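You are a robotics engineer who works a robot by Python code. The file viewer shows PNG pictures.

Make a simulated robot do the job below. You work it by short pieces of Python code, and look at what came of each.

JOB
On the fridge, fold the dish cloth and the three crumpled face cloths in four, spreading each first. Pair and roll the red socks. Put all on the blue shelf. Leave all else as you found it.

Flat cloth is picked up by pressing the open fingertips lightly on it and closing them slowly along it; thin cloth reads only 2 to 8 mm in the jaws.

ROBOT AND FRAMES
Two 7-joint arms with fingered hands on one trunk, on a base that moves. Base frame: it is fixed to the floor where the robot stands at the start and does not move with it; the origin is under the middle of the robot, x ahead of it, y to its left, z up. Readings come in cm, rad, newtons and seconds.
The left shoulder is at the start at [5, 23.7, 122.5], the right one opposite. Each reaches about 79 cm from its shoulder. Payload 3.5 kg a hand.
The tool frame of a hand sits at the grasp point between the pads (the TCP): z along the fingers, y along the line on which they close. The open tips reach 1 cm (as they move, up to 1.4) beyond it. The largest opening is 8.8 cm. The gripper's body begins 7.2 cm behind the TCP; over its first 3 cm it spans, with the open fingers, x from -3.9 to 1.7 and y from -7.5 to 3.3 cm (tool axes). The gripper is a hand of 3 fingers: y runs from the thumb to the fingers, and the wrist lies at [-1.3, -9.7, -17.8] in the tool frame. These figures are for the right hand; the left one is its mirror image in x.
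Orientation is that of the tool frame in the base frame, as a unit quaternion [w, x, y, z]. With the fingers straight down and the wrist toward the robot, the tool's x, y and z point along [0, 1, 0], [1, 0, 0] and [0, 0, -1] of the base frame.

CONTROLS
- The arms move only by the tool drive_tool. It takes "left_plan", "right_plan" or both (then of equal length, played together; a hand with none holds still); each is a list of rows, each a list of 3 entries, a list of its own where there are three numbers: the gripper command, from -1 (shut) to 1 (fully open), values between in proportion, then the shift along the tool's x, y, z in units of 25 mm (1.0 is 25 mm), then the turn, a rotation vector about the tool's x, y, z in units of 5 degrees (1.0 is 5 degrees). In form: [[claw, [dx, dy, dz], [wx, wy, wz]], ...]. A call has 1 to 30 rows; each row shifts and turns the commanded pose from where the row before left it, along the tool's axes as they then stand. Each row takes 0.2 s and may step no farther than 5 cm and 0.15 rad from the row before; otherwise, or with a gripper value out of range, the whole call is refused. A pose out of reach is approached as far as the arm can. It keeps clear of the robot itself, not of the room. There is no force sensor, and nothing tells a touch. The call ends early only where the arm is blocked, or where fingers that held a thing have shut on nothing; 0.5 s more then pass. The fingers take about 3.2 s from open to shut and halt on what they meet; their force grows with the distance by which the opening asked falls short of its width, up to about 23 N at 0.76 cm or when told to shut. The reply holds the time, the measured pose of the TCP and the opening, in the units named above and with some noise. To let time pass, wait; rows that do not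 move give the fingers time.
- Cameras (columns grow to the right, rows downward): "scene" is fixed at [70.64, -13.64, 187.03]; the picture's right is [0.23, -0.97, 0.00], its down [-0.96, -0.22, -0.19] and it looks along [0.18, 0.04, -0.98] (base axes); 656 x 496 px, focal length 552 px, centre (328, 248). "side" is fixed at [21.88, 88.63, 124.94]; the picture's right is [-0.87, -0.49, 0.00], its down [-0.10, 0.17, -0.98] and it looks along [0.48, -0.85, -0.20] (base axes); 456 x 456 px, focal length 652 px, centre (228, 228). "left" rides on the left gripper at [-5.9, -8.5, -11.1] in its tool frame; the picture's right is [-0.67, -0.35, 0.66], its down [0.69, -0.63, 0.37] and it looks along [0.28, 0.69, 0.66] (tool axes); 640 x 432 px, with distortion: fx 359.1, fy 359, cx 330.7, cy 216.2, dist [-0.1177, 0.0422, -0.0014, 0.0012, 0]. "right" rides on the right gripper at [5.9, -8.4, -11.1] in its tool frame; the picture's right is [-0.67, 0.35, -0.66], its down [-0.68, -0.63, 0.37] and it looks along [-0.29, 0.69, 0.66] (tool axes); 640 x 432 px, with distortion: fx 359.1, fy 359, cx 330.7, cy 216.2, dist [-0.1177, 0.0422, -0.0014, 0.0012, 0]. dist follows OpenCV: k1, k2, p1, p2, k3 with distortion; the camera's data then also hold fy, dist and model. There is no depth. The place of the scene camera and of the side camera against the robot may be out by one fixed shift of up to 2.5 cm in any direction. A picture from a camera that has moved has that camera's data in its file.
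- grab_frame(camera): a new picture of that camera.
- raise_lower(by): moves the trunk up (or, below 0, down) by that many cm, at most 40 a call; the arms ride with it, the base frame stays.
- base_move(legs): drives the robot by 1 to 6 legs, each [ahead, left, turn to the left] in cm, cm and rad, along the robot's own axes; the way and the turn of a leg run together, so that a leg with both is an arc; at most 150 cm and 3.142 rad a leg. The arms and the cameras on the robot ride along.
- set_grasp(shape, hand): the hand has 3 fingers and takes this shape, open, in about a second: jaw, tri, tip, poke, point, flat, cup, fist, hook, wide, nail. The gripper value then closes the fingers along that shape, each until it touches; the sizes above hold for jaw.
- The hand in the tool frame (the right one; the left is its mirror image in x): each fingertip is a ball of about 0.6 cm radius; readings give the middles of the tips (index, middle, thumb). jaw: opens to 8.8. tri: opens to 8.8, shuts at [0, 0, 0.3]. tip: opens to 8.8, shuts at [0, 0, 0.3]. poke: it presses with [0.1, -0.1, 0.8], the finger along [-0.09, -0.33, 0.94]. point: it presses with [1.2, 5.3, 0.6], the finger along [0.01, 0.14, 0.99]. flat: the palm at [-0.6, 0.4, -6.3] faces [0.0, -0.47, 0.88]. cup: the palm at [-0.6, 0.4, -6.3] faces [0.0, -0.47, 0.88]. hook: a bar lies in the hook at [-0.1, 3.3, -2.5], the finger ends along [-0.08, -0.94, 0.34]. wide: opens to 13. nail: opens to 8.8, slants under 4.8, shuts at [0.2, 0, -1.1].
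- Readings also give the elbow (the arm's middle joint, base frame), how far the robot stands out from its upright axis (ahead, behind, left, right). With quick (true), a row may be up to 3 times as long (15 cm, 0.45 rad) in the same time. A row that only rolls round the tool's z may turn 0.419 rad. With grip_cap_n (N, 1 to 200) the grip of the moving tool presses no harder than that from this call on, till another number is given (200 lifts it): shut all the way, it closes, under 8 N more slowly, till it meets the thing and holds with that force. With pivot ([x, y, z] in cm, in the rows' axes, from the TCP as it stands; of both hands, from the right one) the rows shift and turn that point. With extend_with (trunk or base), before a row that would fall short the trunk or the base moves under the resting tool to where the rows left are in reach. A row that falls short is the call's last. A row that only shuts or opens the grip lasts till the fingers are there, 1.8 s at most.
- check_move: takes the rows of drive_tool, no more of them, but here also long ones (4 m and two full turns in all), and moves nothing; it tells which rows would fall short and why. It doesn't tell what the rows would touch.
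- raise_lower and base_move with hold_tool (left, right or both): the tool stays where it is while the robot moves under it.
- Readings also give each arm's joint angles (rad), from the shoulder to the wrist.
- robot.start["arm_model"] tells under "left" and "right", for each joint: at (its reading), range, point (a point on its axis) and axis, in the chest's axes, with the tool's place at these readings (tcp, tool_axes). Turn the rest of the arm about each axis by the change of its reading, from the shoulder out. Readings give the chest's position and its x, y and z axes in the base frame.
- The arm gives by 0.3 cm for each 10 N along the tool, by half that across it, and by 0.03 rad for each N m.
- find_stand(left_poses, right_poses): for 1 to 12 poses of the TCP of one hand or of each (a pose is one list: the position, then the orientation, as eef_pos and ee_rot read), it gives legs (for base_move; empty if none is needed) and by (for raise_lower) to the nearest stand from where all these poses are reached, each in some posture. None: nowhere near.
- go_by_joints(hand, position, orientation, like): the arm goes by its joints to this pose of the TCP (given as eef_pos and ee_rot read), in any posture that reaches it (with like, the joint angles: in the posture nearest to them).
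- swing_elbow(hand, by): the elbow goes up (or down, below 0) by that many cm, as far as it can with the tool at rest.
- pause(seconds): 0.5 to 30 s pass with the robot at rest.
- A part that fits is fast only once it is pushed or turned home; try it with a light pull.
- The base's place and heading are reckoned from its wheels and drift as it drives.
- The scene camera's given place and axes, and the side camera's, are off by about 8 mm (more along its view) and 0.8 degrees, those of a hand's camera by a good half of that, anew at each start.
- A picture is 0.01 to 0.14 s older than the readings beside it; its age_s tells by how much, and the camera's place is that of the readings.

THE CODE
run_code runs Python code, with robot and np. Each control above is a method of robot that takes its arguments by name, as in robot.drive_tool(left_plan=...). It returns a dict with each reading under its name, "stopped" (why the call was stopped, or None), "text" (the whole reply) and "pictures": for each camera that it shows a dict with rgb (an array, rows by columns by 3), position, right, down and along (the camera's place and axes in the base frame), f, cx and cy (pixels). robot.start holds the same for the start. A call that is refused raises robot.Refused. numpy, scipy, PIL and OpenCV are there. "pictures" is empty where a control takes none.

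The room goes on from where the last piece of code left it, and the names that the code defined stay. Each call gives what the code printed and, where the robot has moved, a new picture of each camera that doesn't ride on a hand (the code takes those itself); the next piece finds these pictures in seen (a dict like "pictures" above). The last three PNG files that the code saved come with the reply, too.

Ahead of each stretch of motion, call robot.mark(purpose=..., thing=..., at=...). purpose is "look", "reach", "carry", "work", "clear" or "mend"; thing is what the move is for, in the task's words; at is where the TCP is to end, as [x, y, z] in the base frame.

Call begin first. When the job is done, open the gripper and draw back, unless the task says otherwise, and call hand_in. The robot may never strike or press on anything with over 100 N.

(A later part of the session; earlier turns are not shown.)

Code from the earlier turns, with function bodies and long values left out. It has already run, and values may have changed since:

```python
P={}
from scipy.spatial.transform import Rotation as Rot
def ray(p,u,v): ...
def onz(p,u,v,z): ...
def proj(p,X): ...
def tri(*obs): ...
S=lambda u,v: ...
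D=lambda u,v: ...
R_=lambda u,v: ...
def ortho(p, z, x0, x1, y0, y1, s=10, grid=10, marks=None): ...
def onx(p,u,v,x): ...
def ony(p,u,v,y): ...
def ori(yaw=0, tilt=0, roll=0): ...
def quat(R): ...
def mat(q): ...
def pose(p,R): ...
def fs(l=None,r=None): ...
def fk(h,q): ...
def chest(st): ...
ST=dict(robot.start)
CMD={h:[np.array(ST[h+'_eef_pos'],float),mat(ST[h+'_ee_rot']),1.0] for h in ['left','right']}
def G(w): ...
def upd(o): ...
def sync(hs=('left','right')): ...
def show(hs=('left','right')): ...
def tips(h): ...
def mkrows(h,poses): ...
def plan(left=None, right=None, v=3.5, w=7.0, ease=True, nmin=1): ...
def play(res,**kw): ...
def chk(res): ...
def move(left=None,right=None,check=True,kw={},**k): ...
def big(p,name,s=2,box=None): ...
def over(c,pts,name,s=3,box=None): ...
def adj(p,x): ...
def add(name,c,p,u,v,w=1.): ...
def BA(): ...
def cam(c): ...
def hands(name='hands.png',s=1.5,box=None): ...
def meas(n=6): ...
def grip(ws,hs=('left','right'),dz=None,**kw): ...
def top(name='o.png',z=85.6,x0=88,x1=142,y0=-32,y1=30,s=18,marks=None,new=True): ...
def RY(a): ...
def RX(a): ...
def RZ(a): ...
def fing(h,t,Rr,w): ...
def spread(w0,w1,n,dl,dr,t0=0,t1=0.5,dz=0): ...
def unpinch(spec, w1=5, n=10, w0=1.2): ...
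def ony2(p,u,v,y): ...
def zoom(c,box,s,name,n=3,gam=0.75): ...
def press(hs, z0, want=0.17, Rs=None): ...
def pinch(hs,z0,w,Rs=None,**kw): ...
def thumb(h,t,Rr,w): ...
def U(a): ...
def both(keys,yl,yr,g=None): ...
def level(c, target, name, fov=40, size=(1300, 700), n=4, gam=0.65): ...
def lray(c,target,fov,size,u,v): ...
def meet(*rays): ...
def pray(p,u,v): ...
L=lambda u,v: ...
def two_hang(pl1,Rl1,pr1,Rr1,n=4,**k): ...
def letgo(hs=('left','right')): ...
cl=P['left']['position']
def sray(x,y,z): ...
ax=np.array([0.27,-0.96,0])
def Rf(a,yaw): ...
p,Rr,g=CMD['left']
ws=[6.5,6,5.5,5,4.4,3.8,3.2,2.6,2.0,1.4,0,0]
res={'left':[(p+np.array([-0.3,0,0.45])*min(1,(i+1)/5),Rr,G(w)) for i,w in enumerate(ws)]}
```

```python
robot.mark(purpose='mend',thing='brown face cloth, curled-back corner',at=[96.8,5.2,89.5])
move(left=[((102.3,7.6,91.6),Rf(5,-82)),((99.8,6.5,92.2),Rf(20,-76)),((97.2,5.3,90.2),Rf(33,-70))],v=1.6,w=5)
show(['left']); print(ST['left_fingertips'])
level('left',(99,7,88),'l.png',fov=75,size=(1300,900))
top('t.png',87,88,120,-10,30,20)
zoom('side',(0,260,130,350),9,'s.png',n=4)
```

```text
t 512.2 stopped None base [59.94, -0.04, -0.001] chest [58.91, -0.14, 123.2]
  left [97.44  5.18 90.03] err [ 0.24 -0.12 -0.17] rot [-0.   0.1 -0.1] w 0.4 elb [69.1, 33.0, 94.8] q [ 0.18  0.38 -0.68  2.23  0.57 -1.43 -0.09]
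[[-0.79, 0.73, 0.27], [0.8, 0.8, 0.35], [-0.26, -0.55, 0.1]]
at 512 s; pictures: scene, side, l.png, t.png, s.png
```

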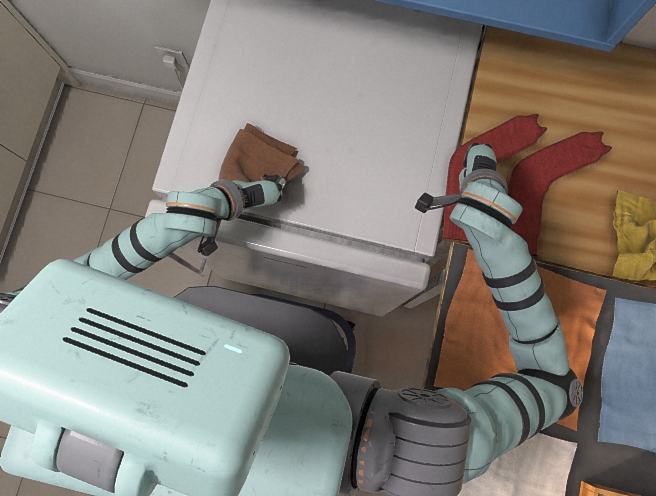

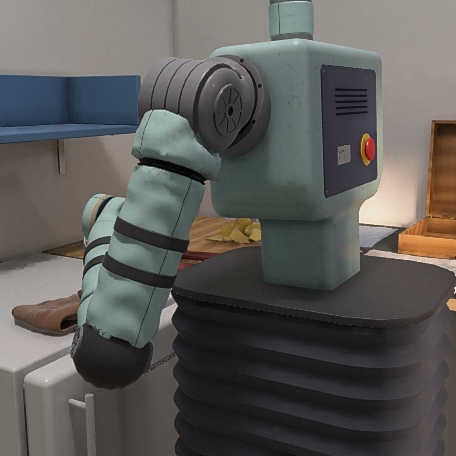

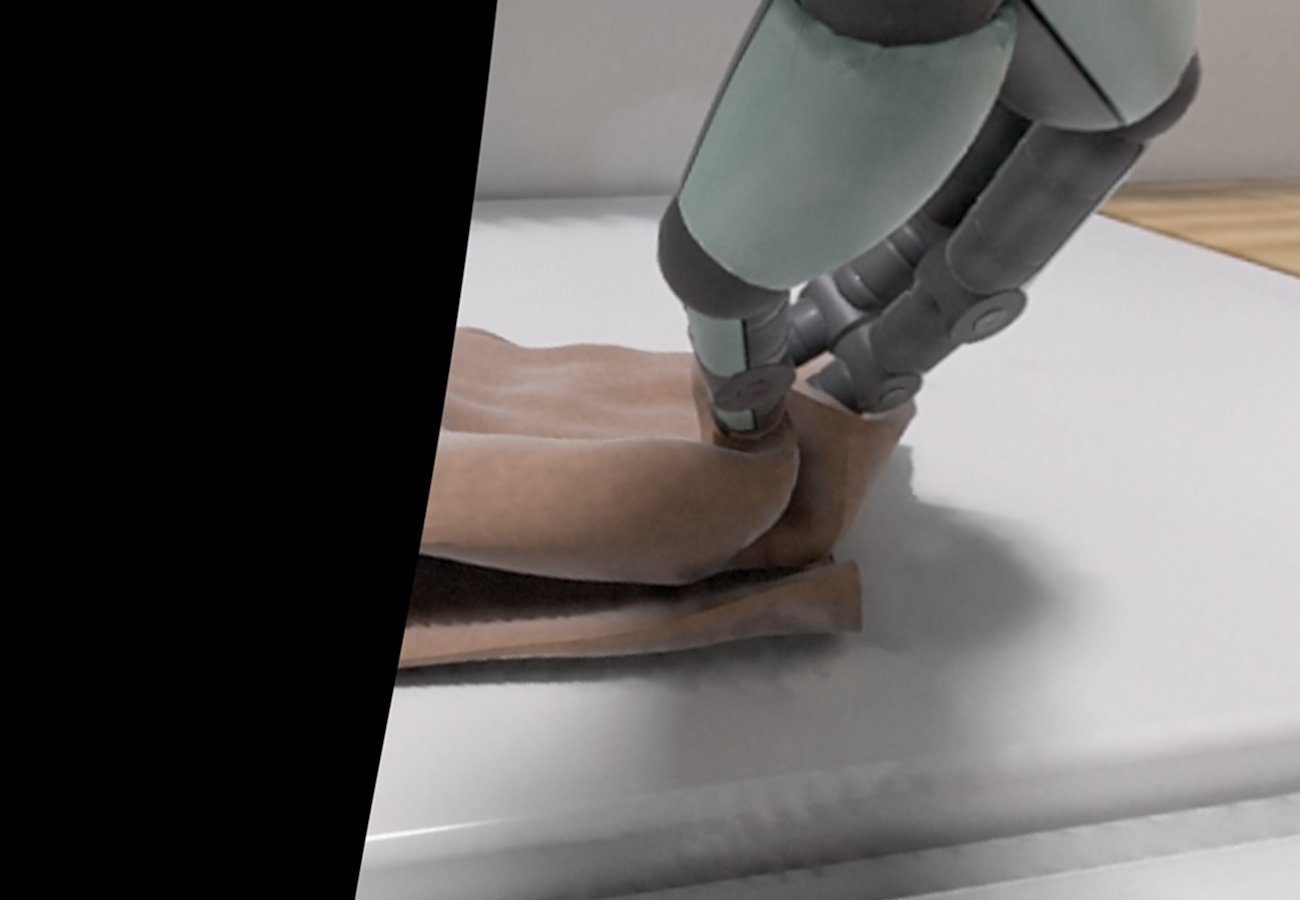

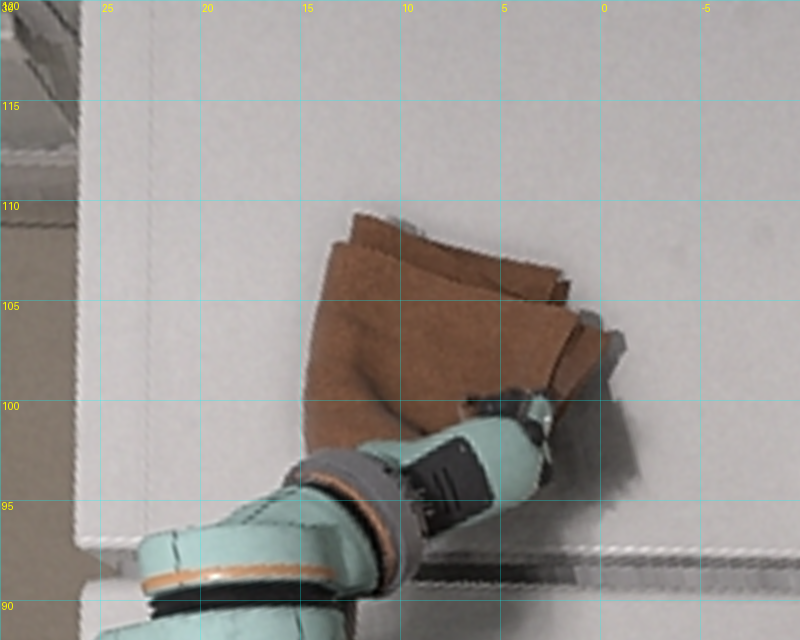

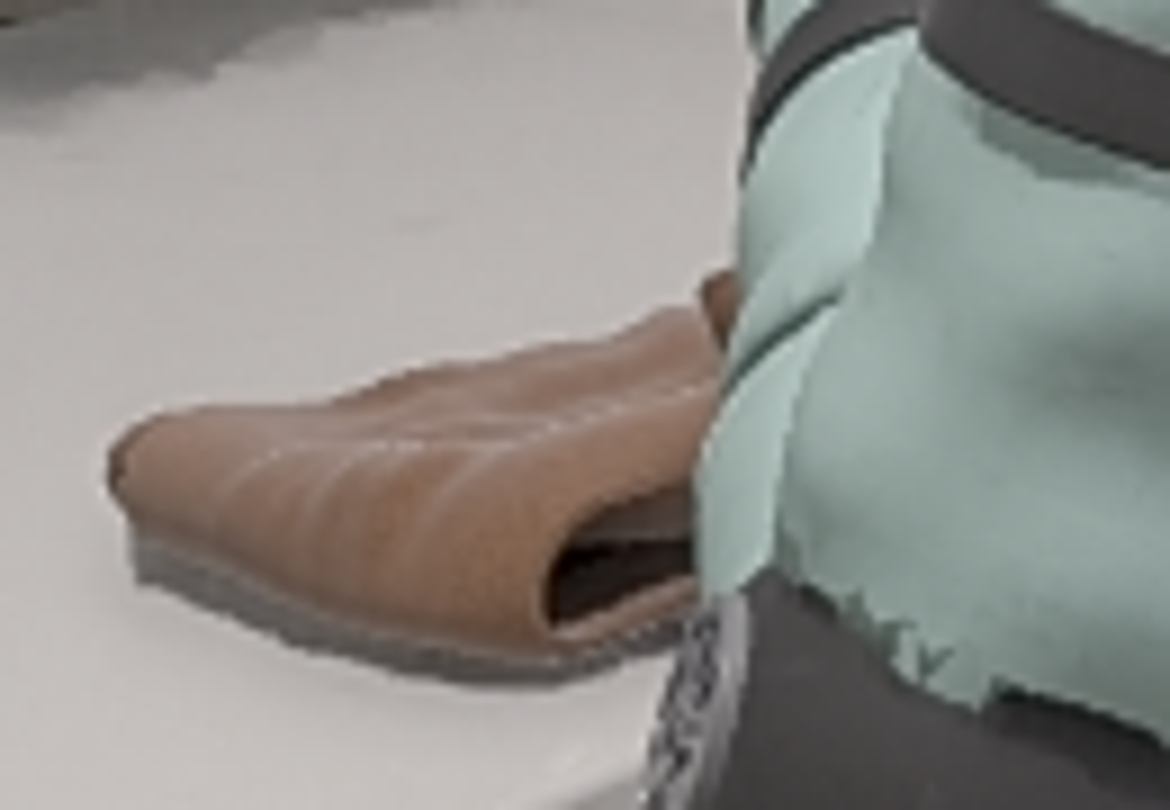

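```python
R1=Rf(36,-66)
move(left=[((98.2,6.7,89.0),R1)],v=1.0,w=3,check=False)
t0=np.array(CMD['left'][0])+R1@np.array([0,-0.62,0.15])
res={'left':[thumb('left',t0+np.array([0,0,-0.1*i]),R1,w) for i,w in enumerate([1.4,2.2,3.0,3.8,4.6,5.2])]}
play(res)
show(['left']); print(tips('left'))
level('left',(99,5,88),'l.png',fov=75,size=(1300,900))
top('t.png',87,88,120,-10,30,20)
```

```text
t 515.2 stopped None base [59.94, -0.04, -0.001] chest [58.92, -0.16, 123.2]
  left [99.42  4.22 88.58] err [ 0.23 -0.09 -0.14] rot [0.4 0.2 0.3] w 5.6 elb [68.8, 31.6, 94.4] q [ 0.17  0.33 -0.7   2.13  0.39 -1.29 -0.09]
[[100.44   1.25  88.2 ]
 [101.44   1.69  89.06]
 [ 97.76   7.9   88.14]]
at 516 s; pictures: scene, side, l.png, t.png
```

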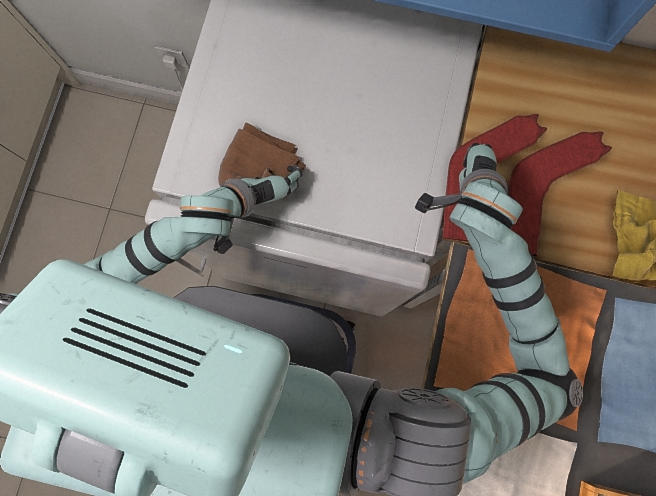

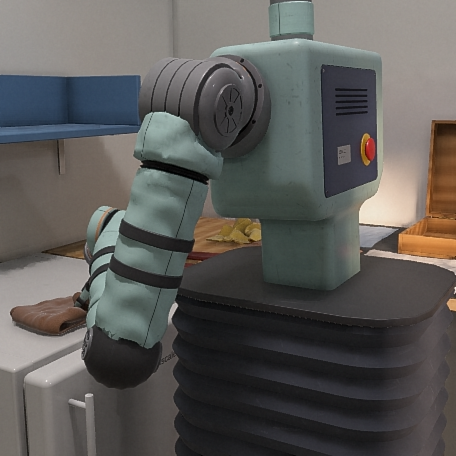

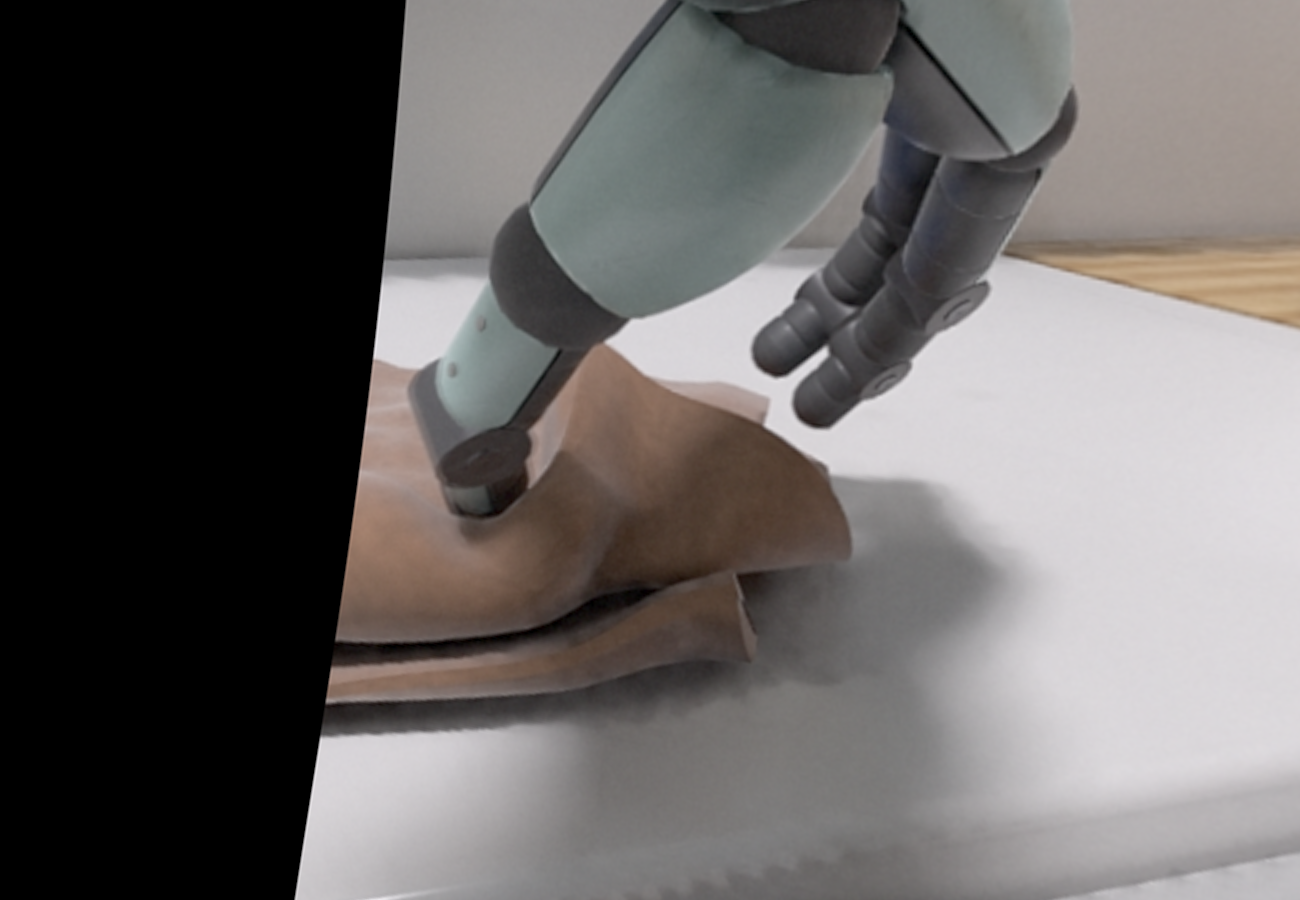

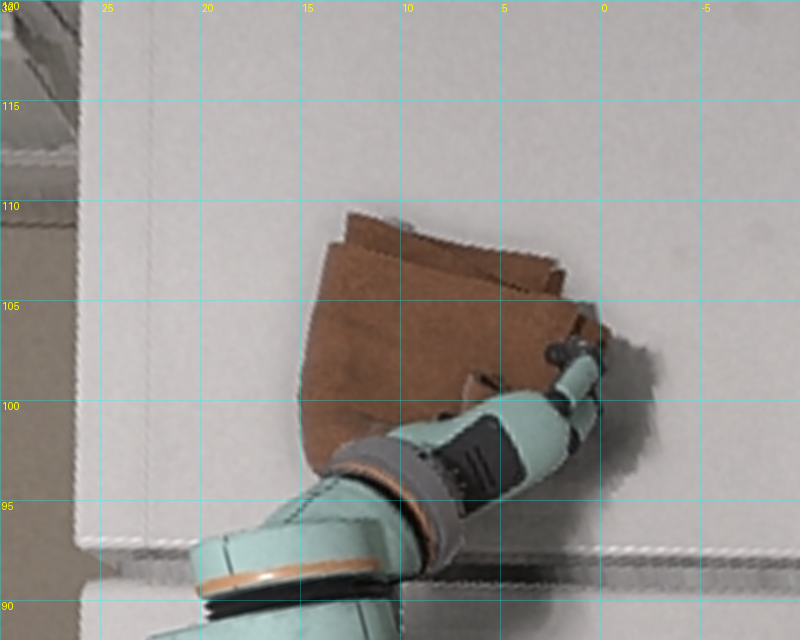

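```python
cl=P['left']['position']; print(cl)
print('K',meet(lray(cl,(99,5,88),75,(1300,900),600,345),sray(101.3,6.5,87)))
zoom('scene',(210,115,320,215),9,'s.png',n=6)
zoom('side',(0,260,130,350),9,'s2.png',n=4)
level('right',(100,5,88),'r.png',fov=40,size=(1300,700))
```

```text
[85.28  7.91 93.54]
K (array([100.43,   5.81,  89.64]), [0.17, 0.17])
at 516 s; pictures: s.png, s2.png, r.png
```

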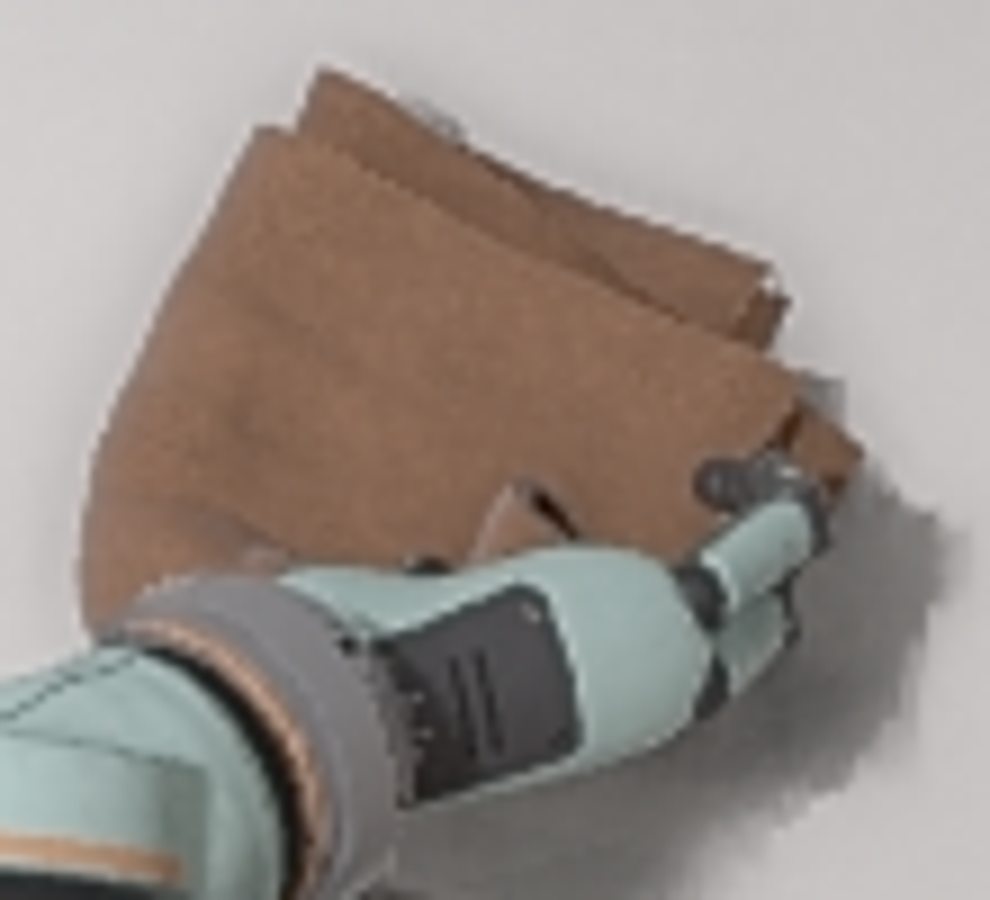

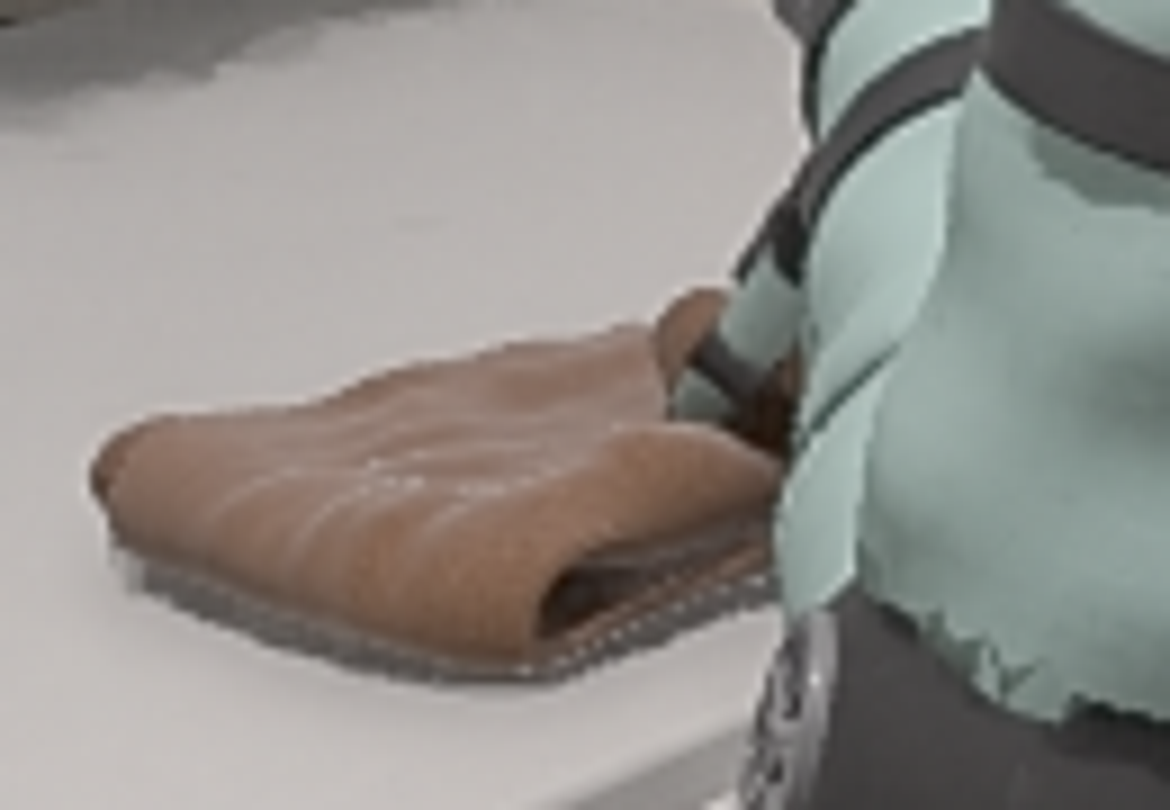

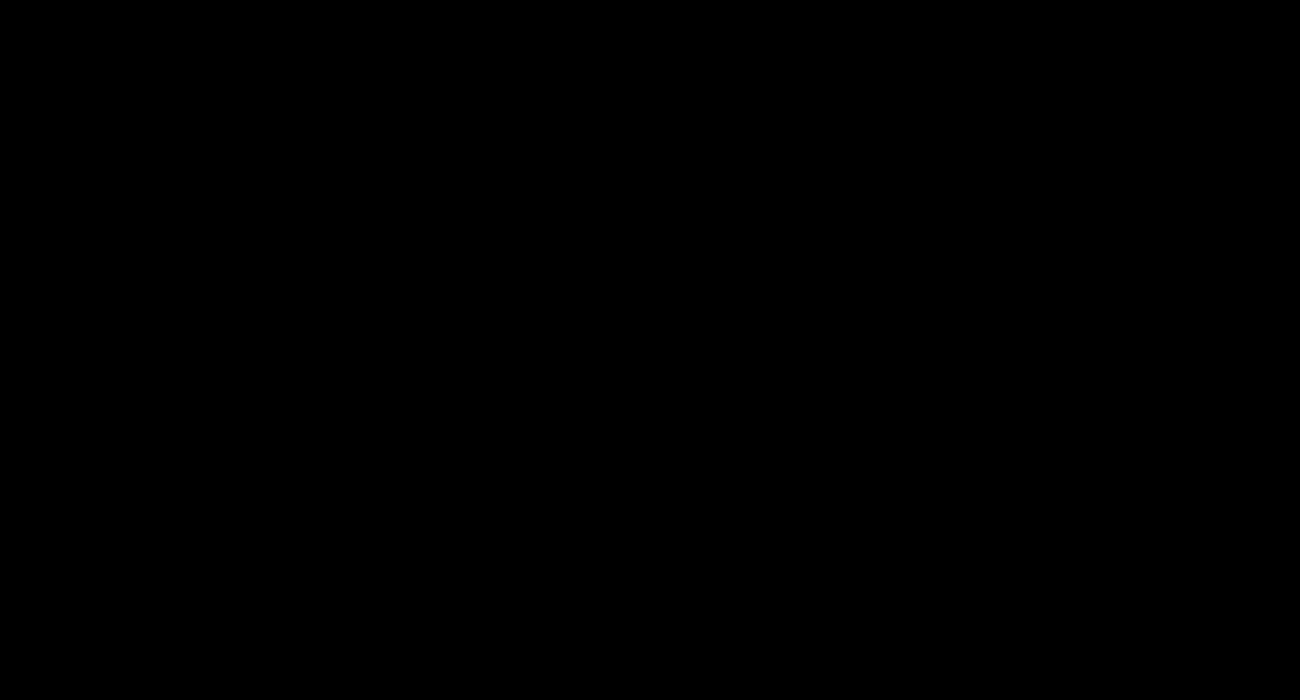

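```python
robot.mark(purpose='mend',thing='brown face cloth, curled-back corner',at=[104.5,8,92.5])
p,Rr,g=CMD['left']
move(left=[(p+np.array([-0.5,0.8,2.8]),Rf(30,-62)),((101,8,94.5),ori(-30,0,0),G(1.3)),((104.8,8,93),ori(16,-4),G(1.3))],v=2.5)
show(['left']); print(tips('left'))
level('left',(100,6,88),'l.png',fov=70,size=(1300,900))
top('t.png',87,88,120,-10,30,20)
zoom('side',(0,260,130,350),9,'s.png',n=4)
```

```text
t 519.8 stopped None base [59.94, -0.04, -0.001] chest [58.98, -0.17, 123.2]
  left [105.07   7.95  92.82] err [ 0.27 -0.05 -0.18] rot [0.1 0.2 0.3] w 1.16 elb [80.2, 26.4, 98.0] q [ 0.56  0.19 -0.57  1.91  0.86 -2.4   1.88]
[[106.32   7.82  92.3 ]
 [105.96   9.14  92.48]
 [103.73   7.56  92.66]]
at 520 s; pictures: scene, side, l.png, t.png, s.png
```

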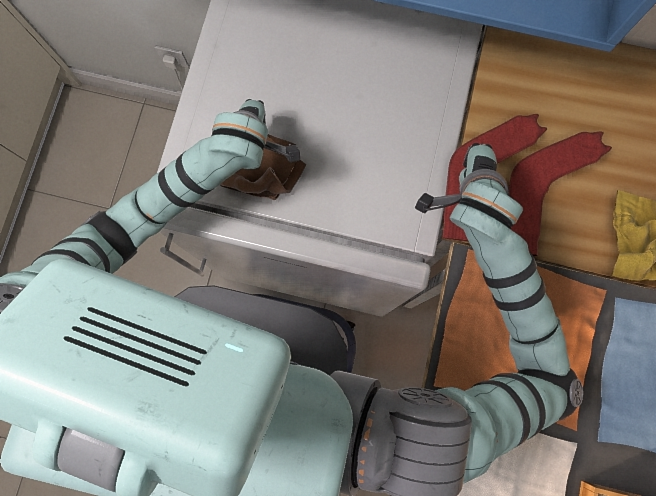

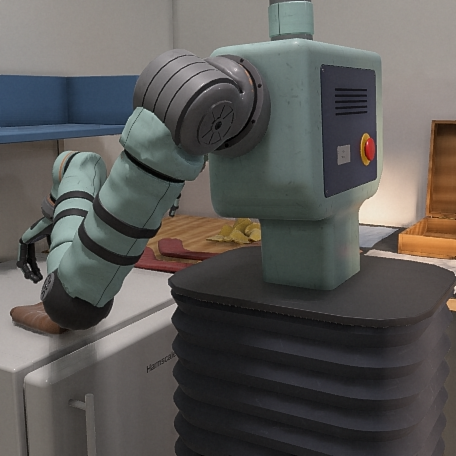

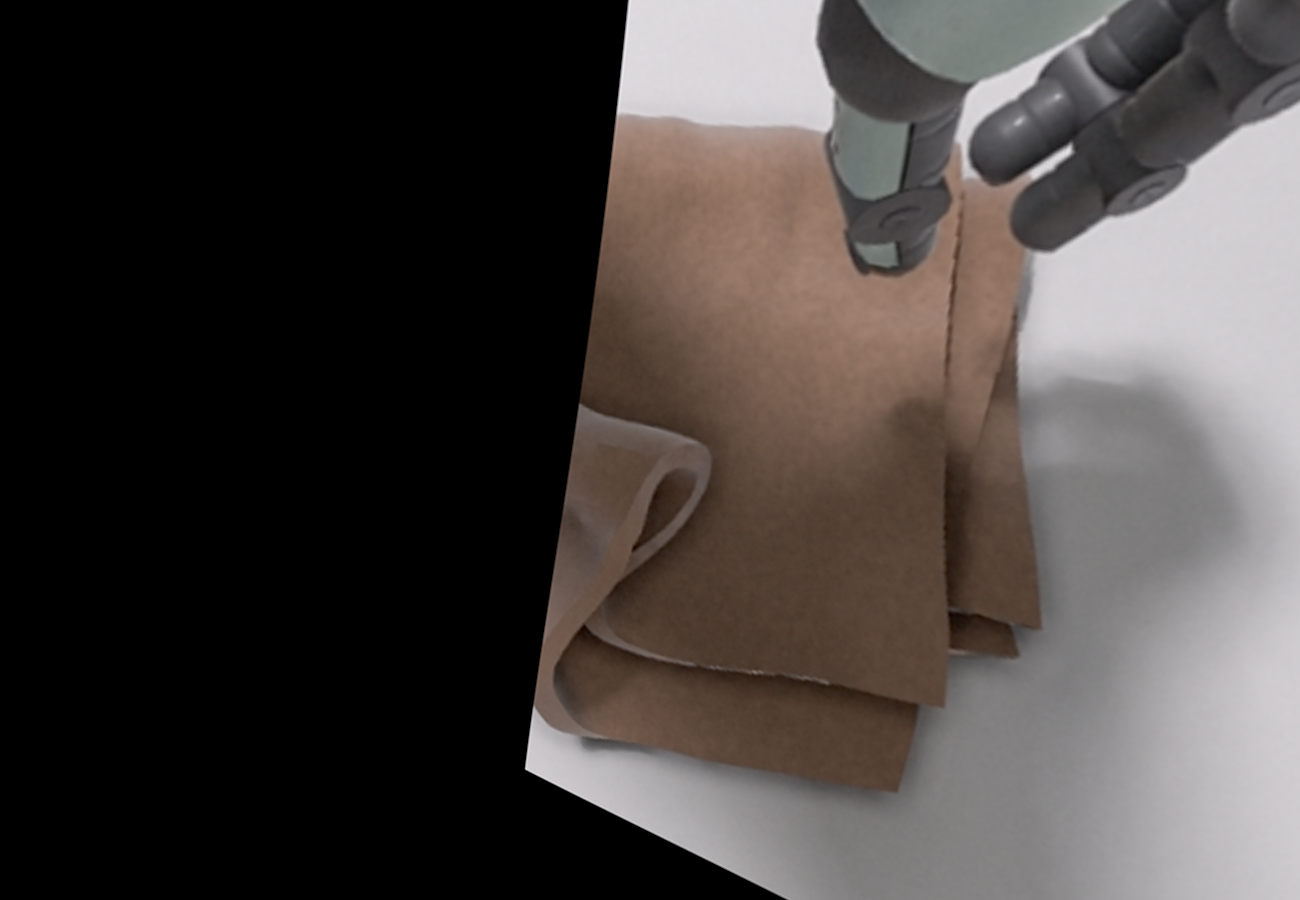

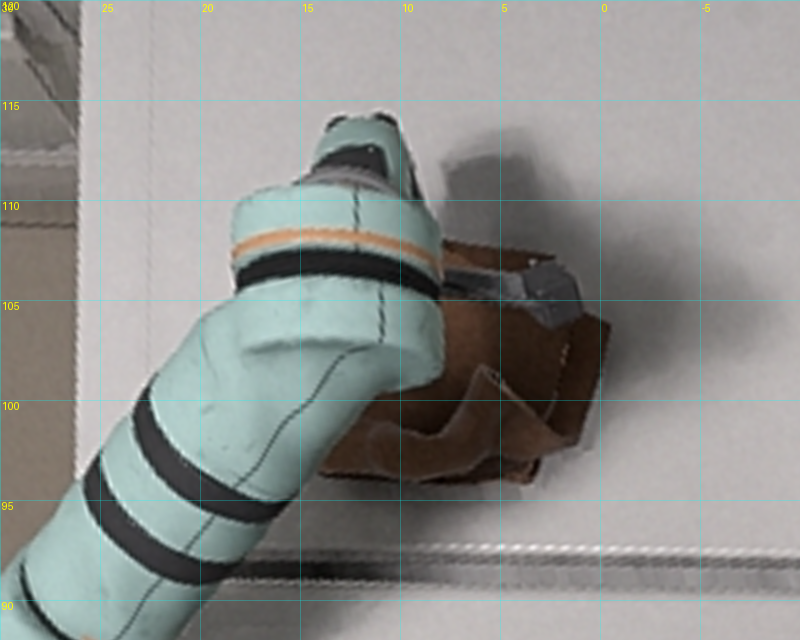

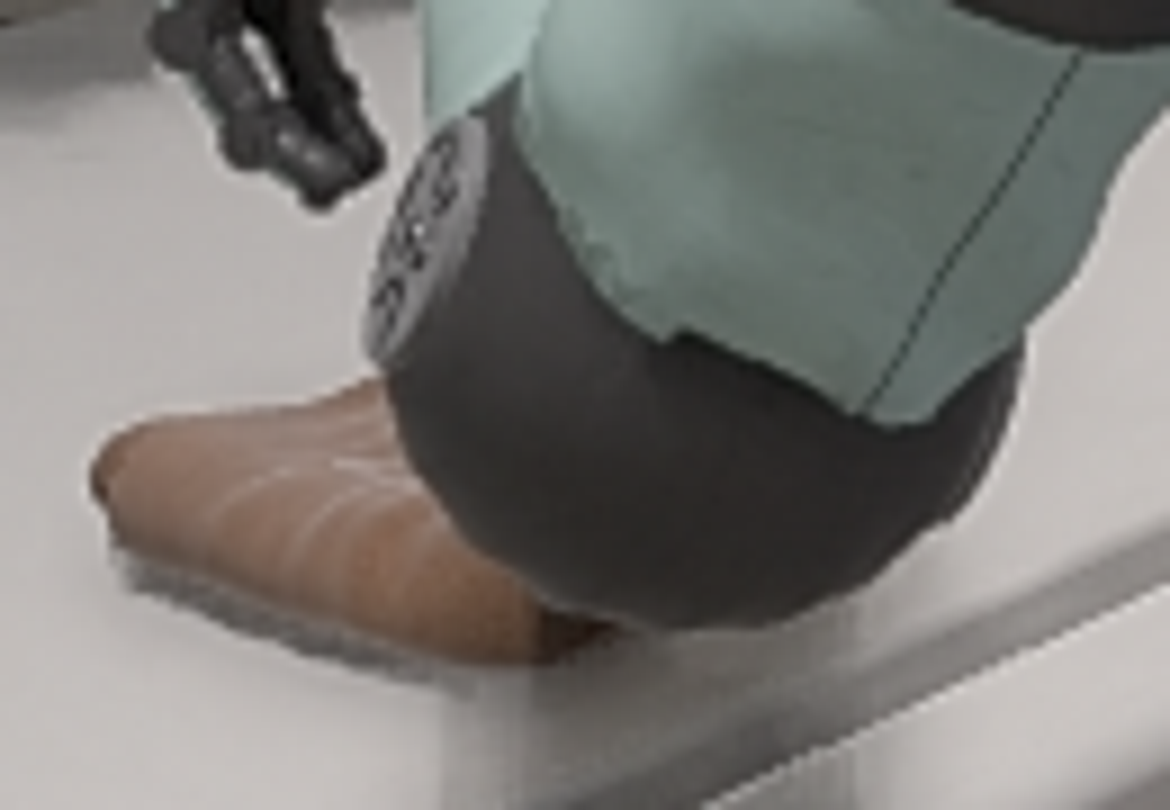

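```python
cl=P['left']['position']
print('K',meet(lray(cl,(100,6,88),70,(1300,900),695,452),sray(101.5,5.6,87)))
print('far edge',meet(lray(cl,(100,6,88),70,(1300,900),944,705),sray(104.8,1.0,87)))
Ra=ori(12,-10)
f0=np.array([104.5,6.4,86.85])
k=[fing('left',f0+[0,0,2.5],Ra,0.6),fing('left',f0,Ra,0.6)]
res=plan(k,v=2); print(chk(res))
res2={'left':[fing('left',f0,Ra,w) for w in np.arange(1.3,8.9,0.5)]}
print(robot.start['arm_model']['left'])
```

```text
K (array([100.64,   5.11,  89.93]), [0.09, 0.09])
far edge (array([104.84,   0.94,  87.2 ]), [0.11, 0.11])
True
{'at': [1.17094, -0.2412, 0.45413, 1.83486, 0.78243, -2.83738, 1.00147], 'range': [[-1.15192, 2.96706], [-0.40143, 2.56563], [-2.56563, 2.56563], [0.03491, 2.51327], [-2.86234, 2.86234], [-2.86234, 2.86234], [-3.00197, 3.00197]], 'point': [[3.65, 17.39, 0.09], [5.48, 23.77, 1.25], [12.63, 20.21, -2.98], [30.9, 12.32, -10.49], [36.54, 13.51, -2.82], [42.96, 18.16, 14.93], [46.6, 18.16, 10.81]], 'axis': [[0.0008, -0.9556, -0.2948], [0.3867, -0.2716, 0.8813], [-0.7908, 0.3939, 0.4684], [-0.2566, -0.9082, 0.3306], [-0.33, -0.2391, -0.9132], [-0.8772, -0.4677, -0.1083], [-0.6628, 0.0003, 0.7488]], 'slides': [False, False, False, False, False, False, False], 'tcp': [54.02, 16.88, -2.03], 'tool_axes': [[-0.0009, 1.0, -0.0012], [0.9969, 0.001, 0.0786], [0.0786, -0.0012, -0.9969]]}
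at 520 s; pictures: scene, side
```

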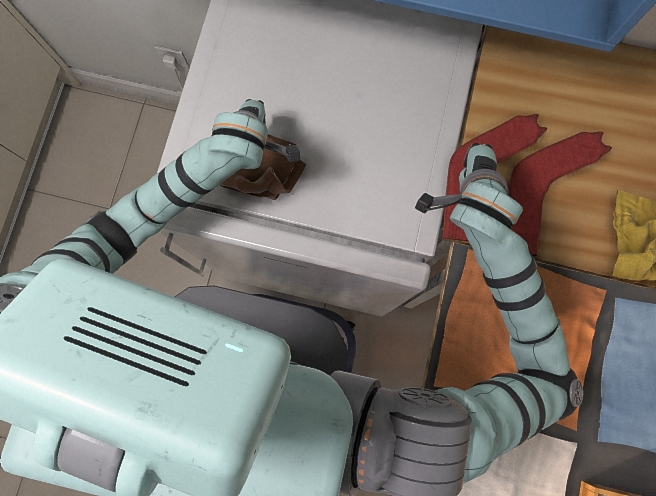

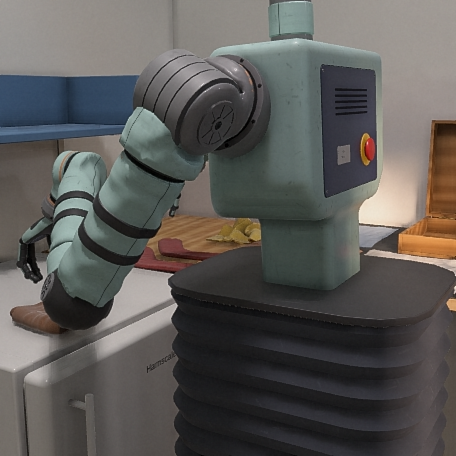

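```python
robot.mark(purpose='mend',thing='brown face cloth, curled-back corner',at=[99.5,5,87.5])
f0=np.array([104.3,6.0,86.95])
move(left=[fing('left',f0+[0,0,3],Ra,1.3),fing('left',f0,Ra,1.3)],v=2)
show(['left']); print(tips('left'))
play({'left':[fing('left',f0,Ra,w) for w in np.arange(1.8,8.9,0.5)]})
show(['left']); print(tips('left'))
level('left',(98,5,88),'l.png',fov=80,size=(1300,900))
top('t.png',87,88,120,-10,30,20)
```

```text
t 521.3 stopped None base [59.94, -0.04, -0.001] chest [58.96, -0.17, 123.18]
  left [103.46   5.5   87.43] err [ 0.29 -0.06 -0.06] rot [ 0.2 -0.1  0.4] w 1.2 elb [80.2, 27.3, 98.1] q [ 0.56  0.23 -0.7   1.8   0.87 -2.2   1.84]
[[104.65   5.27  86.8 ]
 [104.39   6.62  86.97]
 [102.09   5.2   87.41]]
t 524.7 stopped None base [59.94, -0.04, -0.001] chest [58.92, -0.17, 123.2]
  left [99.87  4.68 88.08] err [ 0.31 -0.11 -0.06] rot [ 0.1 -0.   0.4] w 8.32 elb [78.3, 26.8, 96.9] q [ 0.49  0.21 -0.73  1.91  0.9  -2.34  1.94]
[[104.72   5.24  87.01]
 [104.66   6.7   86.88]
 [ 95.     3.59  88.85]]
at 525 s; pictures: scene, side, l.png, t.png
```

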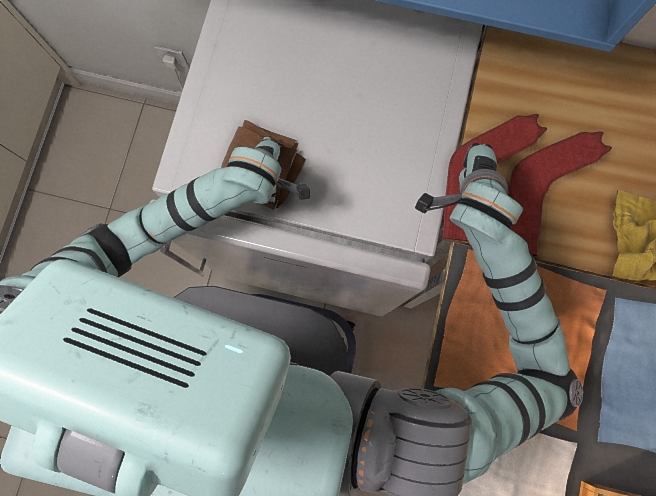

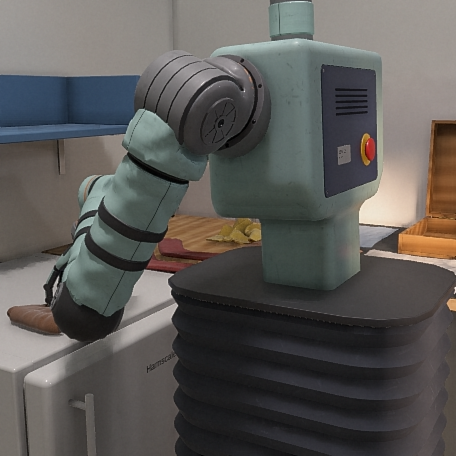

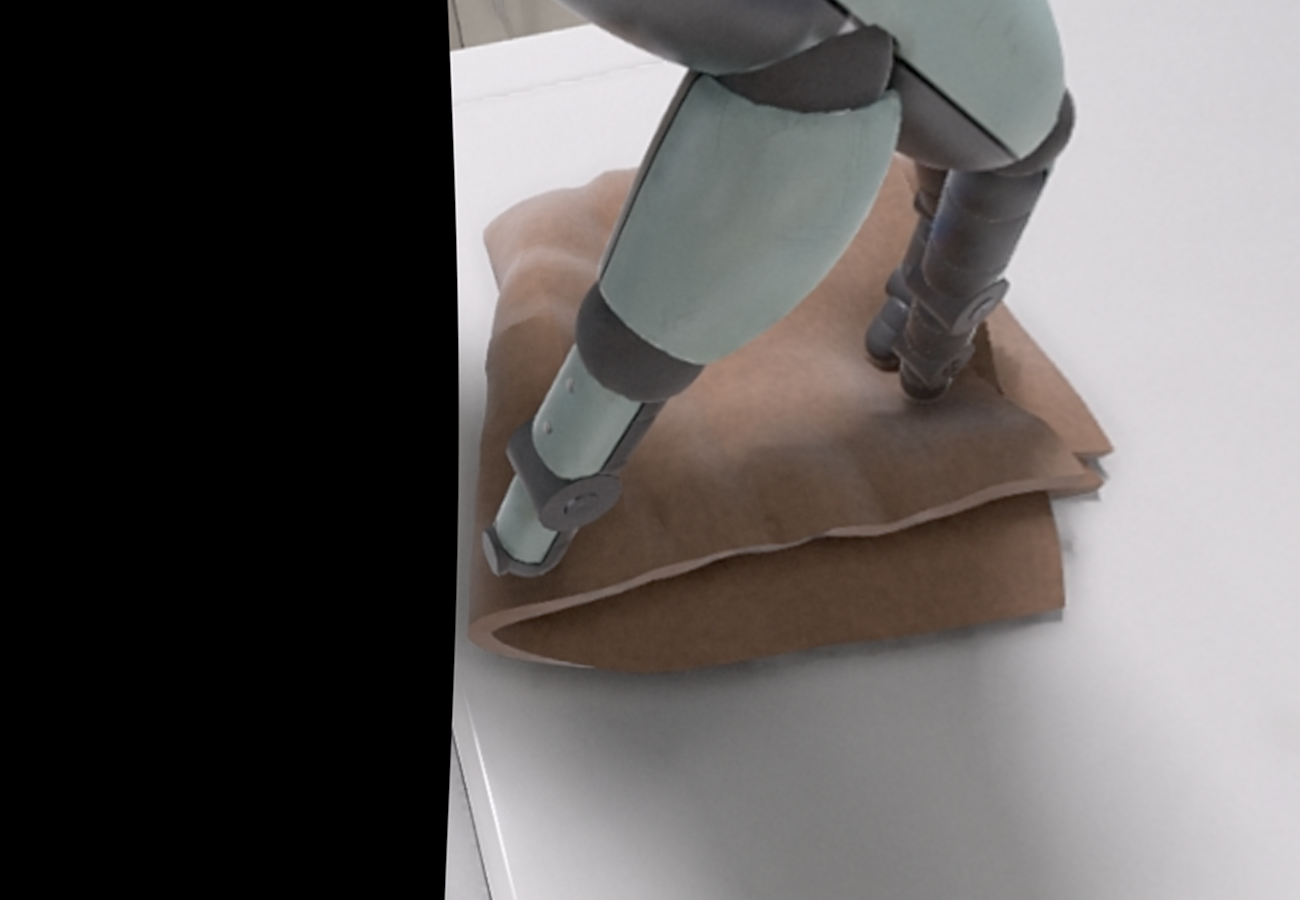

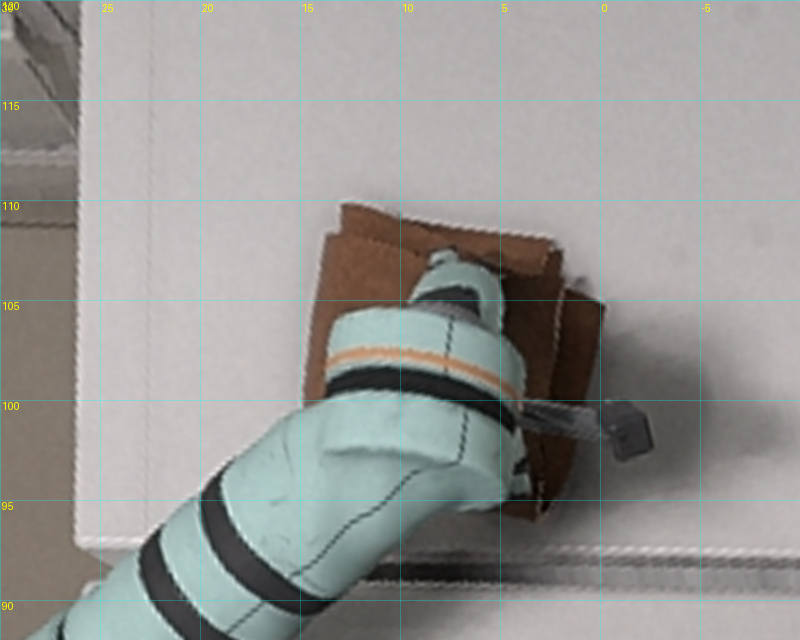

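```python
robot.mark(purpose='reach',thing='folded brown face cloth',at=[102,9.5,91.5])
p,Rr,g=CMD['left']
move(left=[(p+np.array([0,0,2.5]),ori(10,-6),G(6)),((101,8,93),ori(-35,0),G(5)),((102,9.5,91.5),ori(-75,0),G(4.5))],v=2.5)
show(['left'])
level('left',(101,8,87),'l.png',fov=70,size=(1300,900))
top('t.png',87,88,120,-10,30,20)
```

```text
t 528.6 stopped None base [59.94, -0.04, -0.001] chest [59.01, -0.1, 123.18]
  left [102.23   9.4   91.29] err [ 0.23 -0.1  -0.21] rot [-0.1  0.1  0.2] w 4.5 elb [82.2, 40.9, 106.1] q [ 0.67  0.76 -0.74  1.87  1.59 -1.33 -0.02]
at 529 s; pictures: scene, side, l.png, t.png
```

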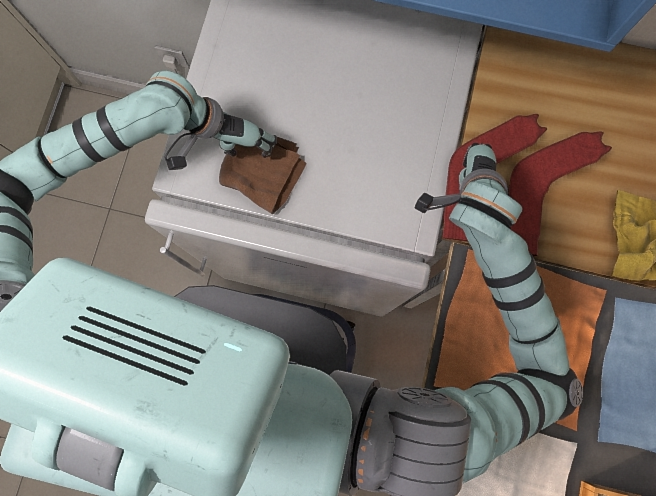

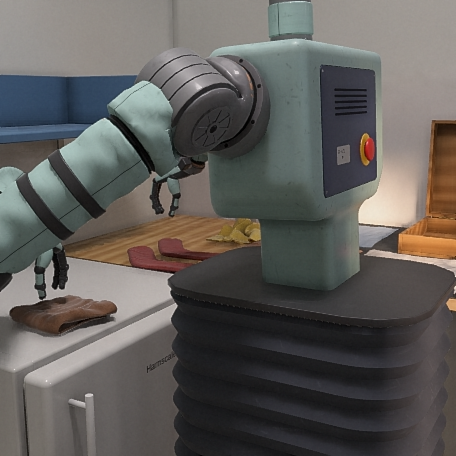

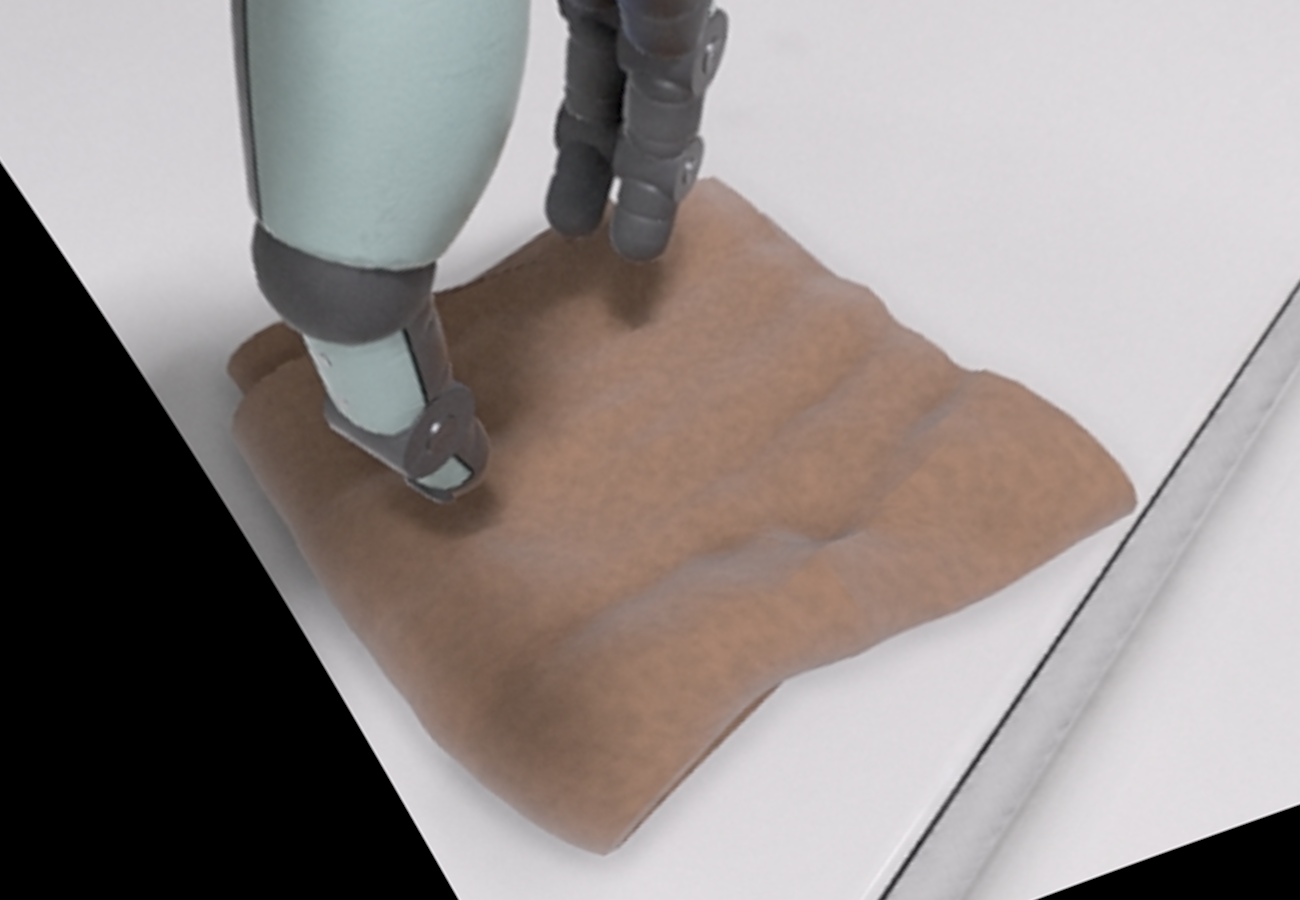

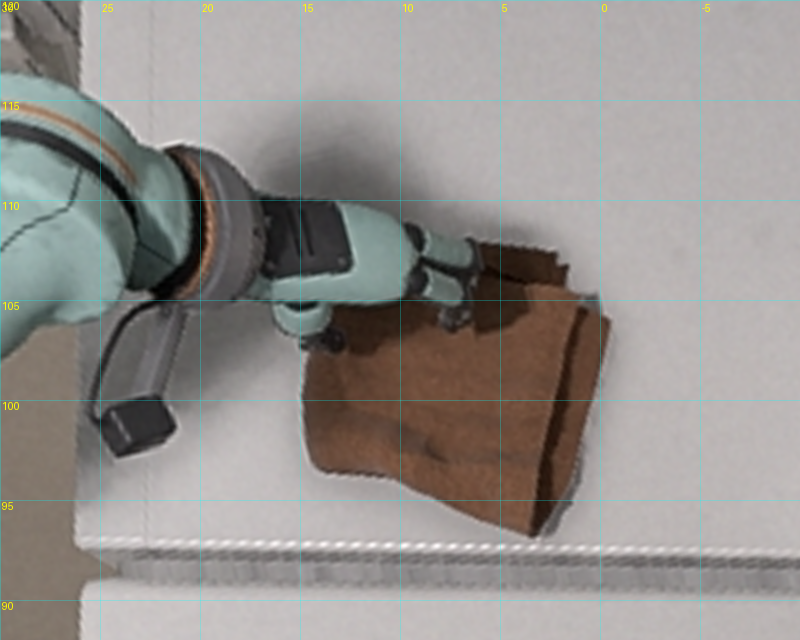

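```python
move(left=[((101.7,6.7,89.3),ori(-85,1),G(3.4))],v=2,check=False)
press(['left'],87.15)
robot.mark(purpose='carry',thing='folded brown face cloth',at=[102.5,23.2,87])
z=CMD['left'][0][2]
move(left=[((102.3,23.3,z),ori(-70,1))],v=2.0,w=4)
show(['left'])
top('t.png',87,88,120,5,45,20)
zoom('side',(0,260,130,380),7,'s.png',n=4)
level('left',(101,26,87),'l.png',fov=70,size=(1300,900))
```

```text
press {'left': (87.3, np.float64(0.15))}
  tips left [[101.58, 4.26, 87.01], [103.01, 4.39, 87.01], [101.64, 8.86, 87.08]]
t 533.6 stopped None base [59.94, -0.04, -0.001] chest [58.93, -0.09, 123.2]
  left [102.41  23.19  87.28] err [ 0.11 -0.11 -0.11] rot [-0.2 -0.1  0.3] w 3.56 elb [75.0, 47.0, 107.3] q [ 0.42  0.98 -0.56  1.77  1.78 -1.2  -0.42]
at 534 s; pictures: scene, side, t.png, s.png, l.png
```

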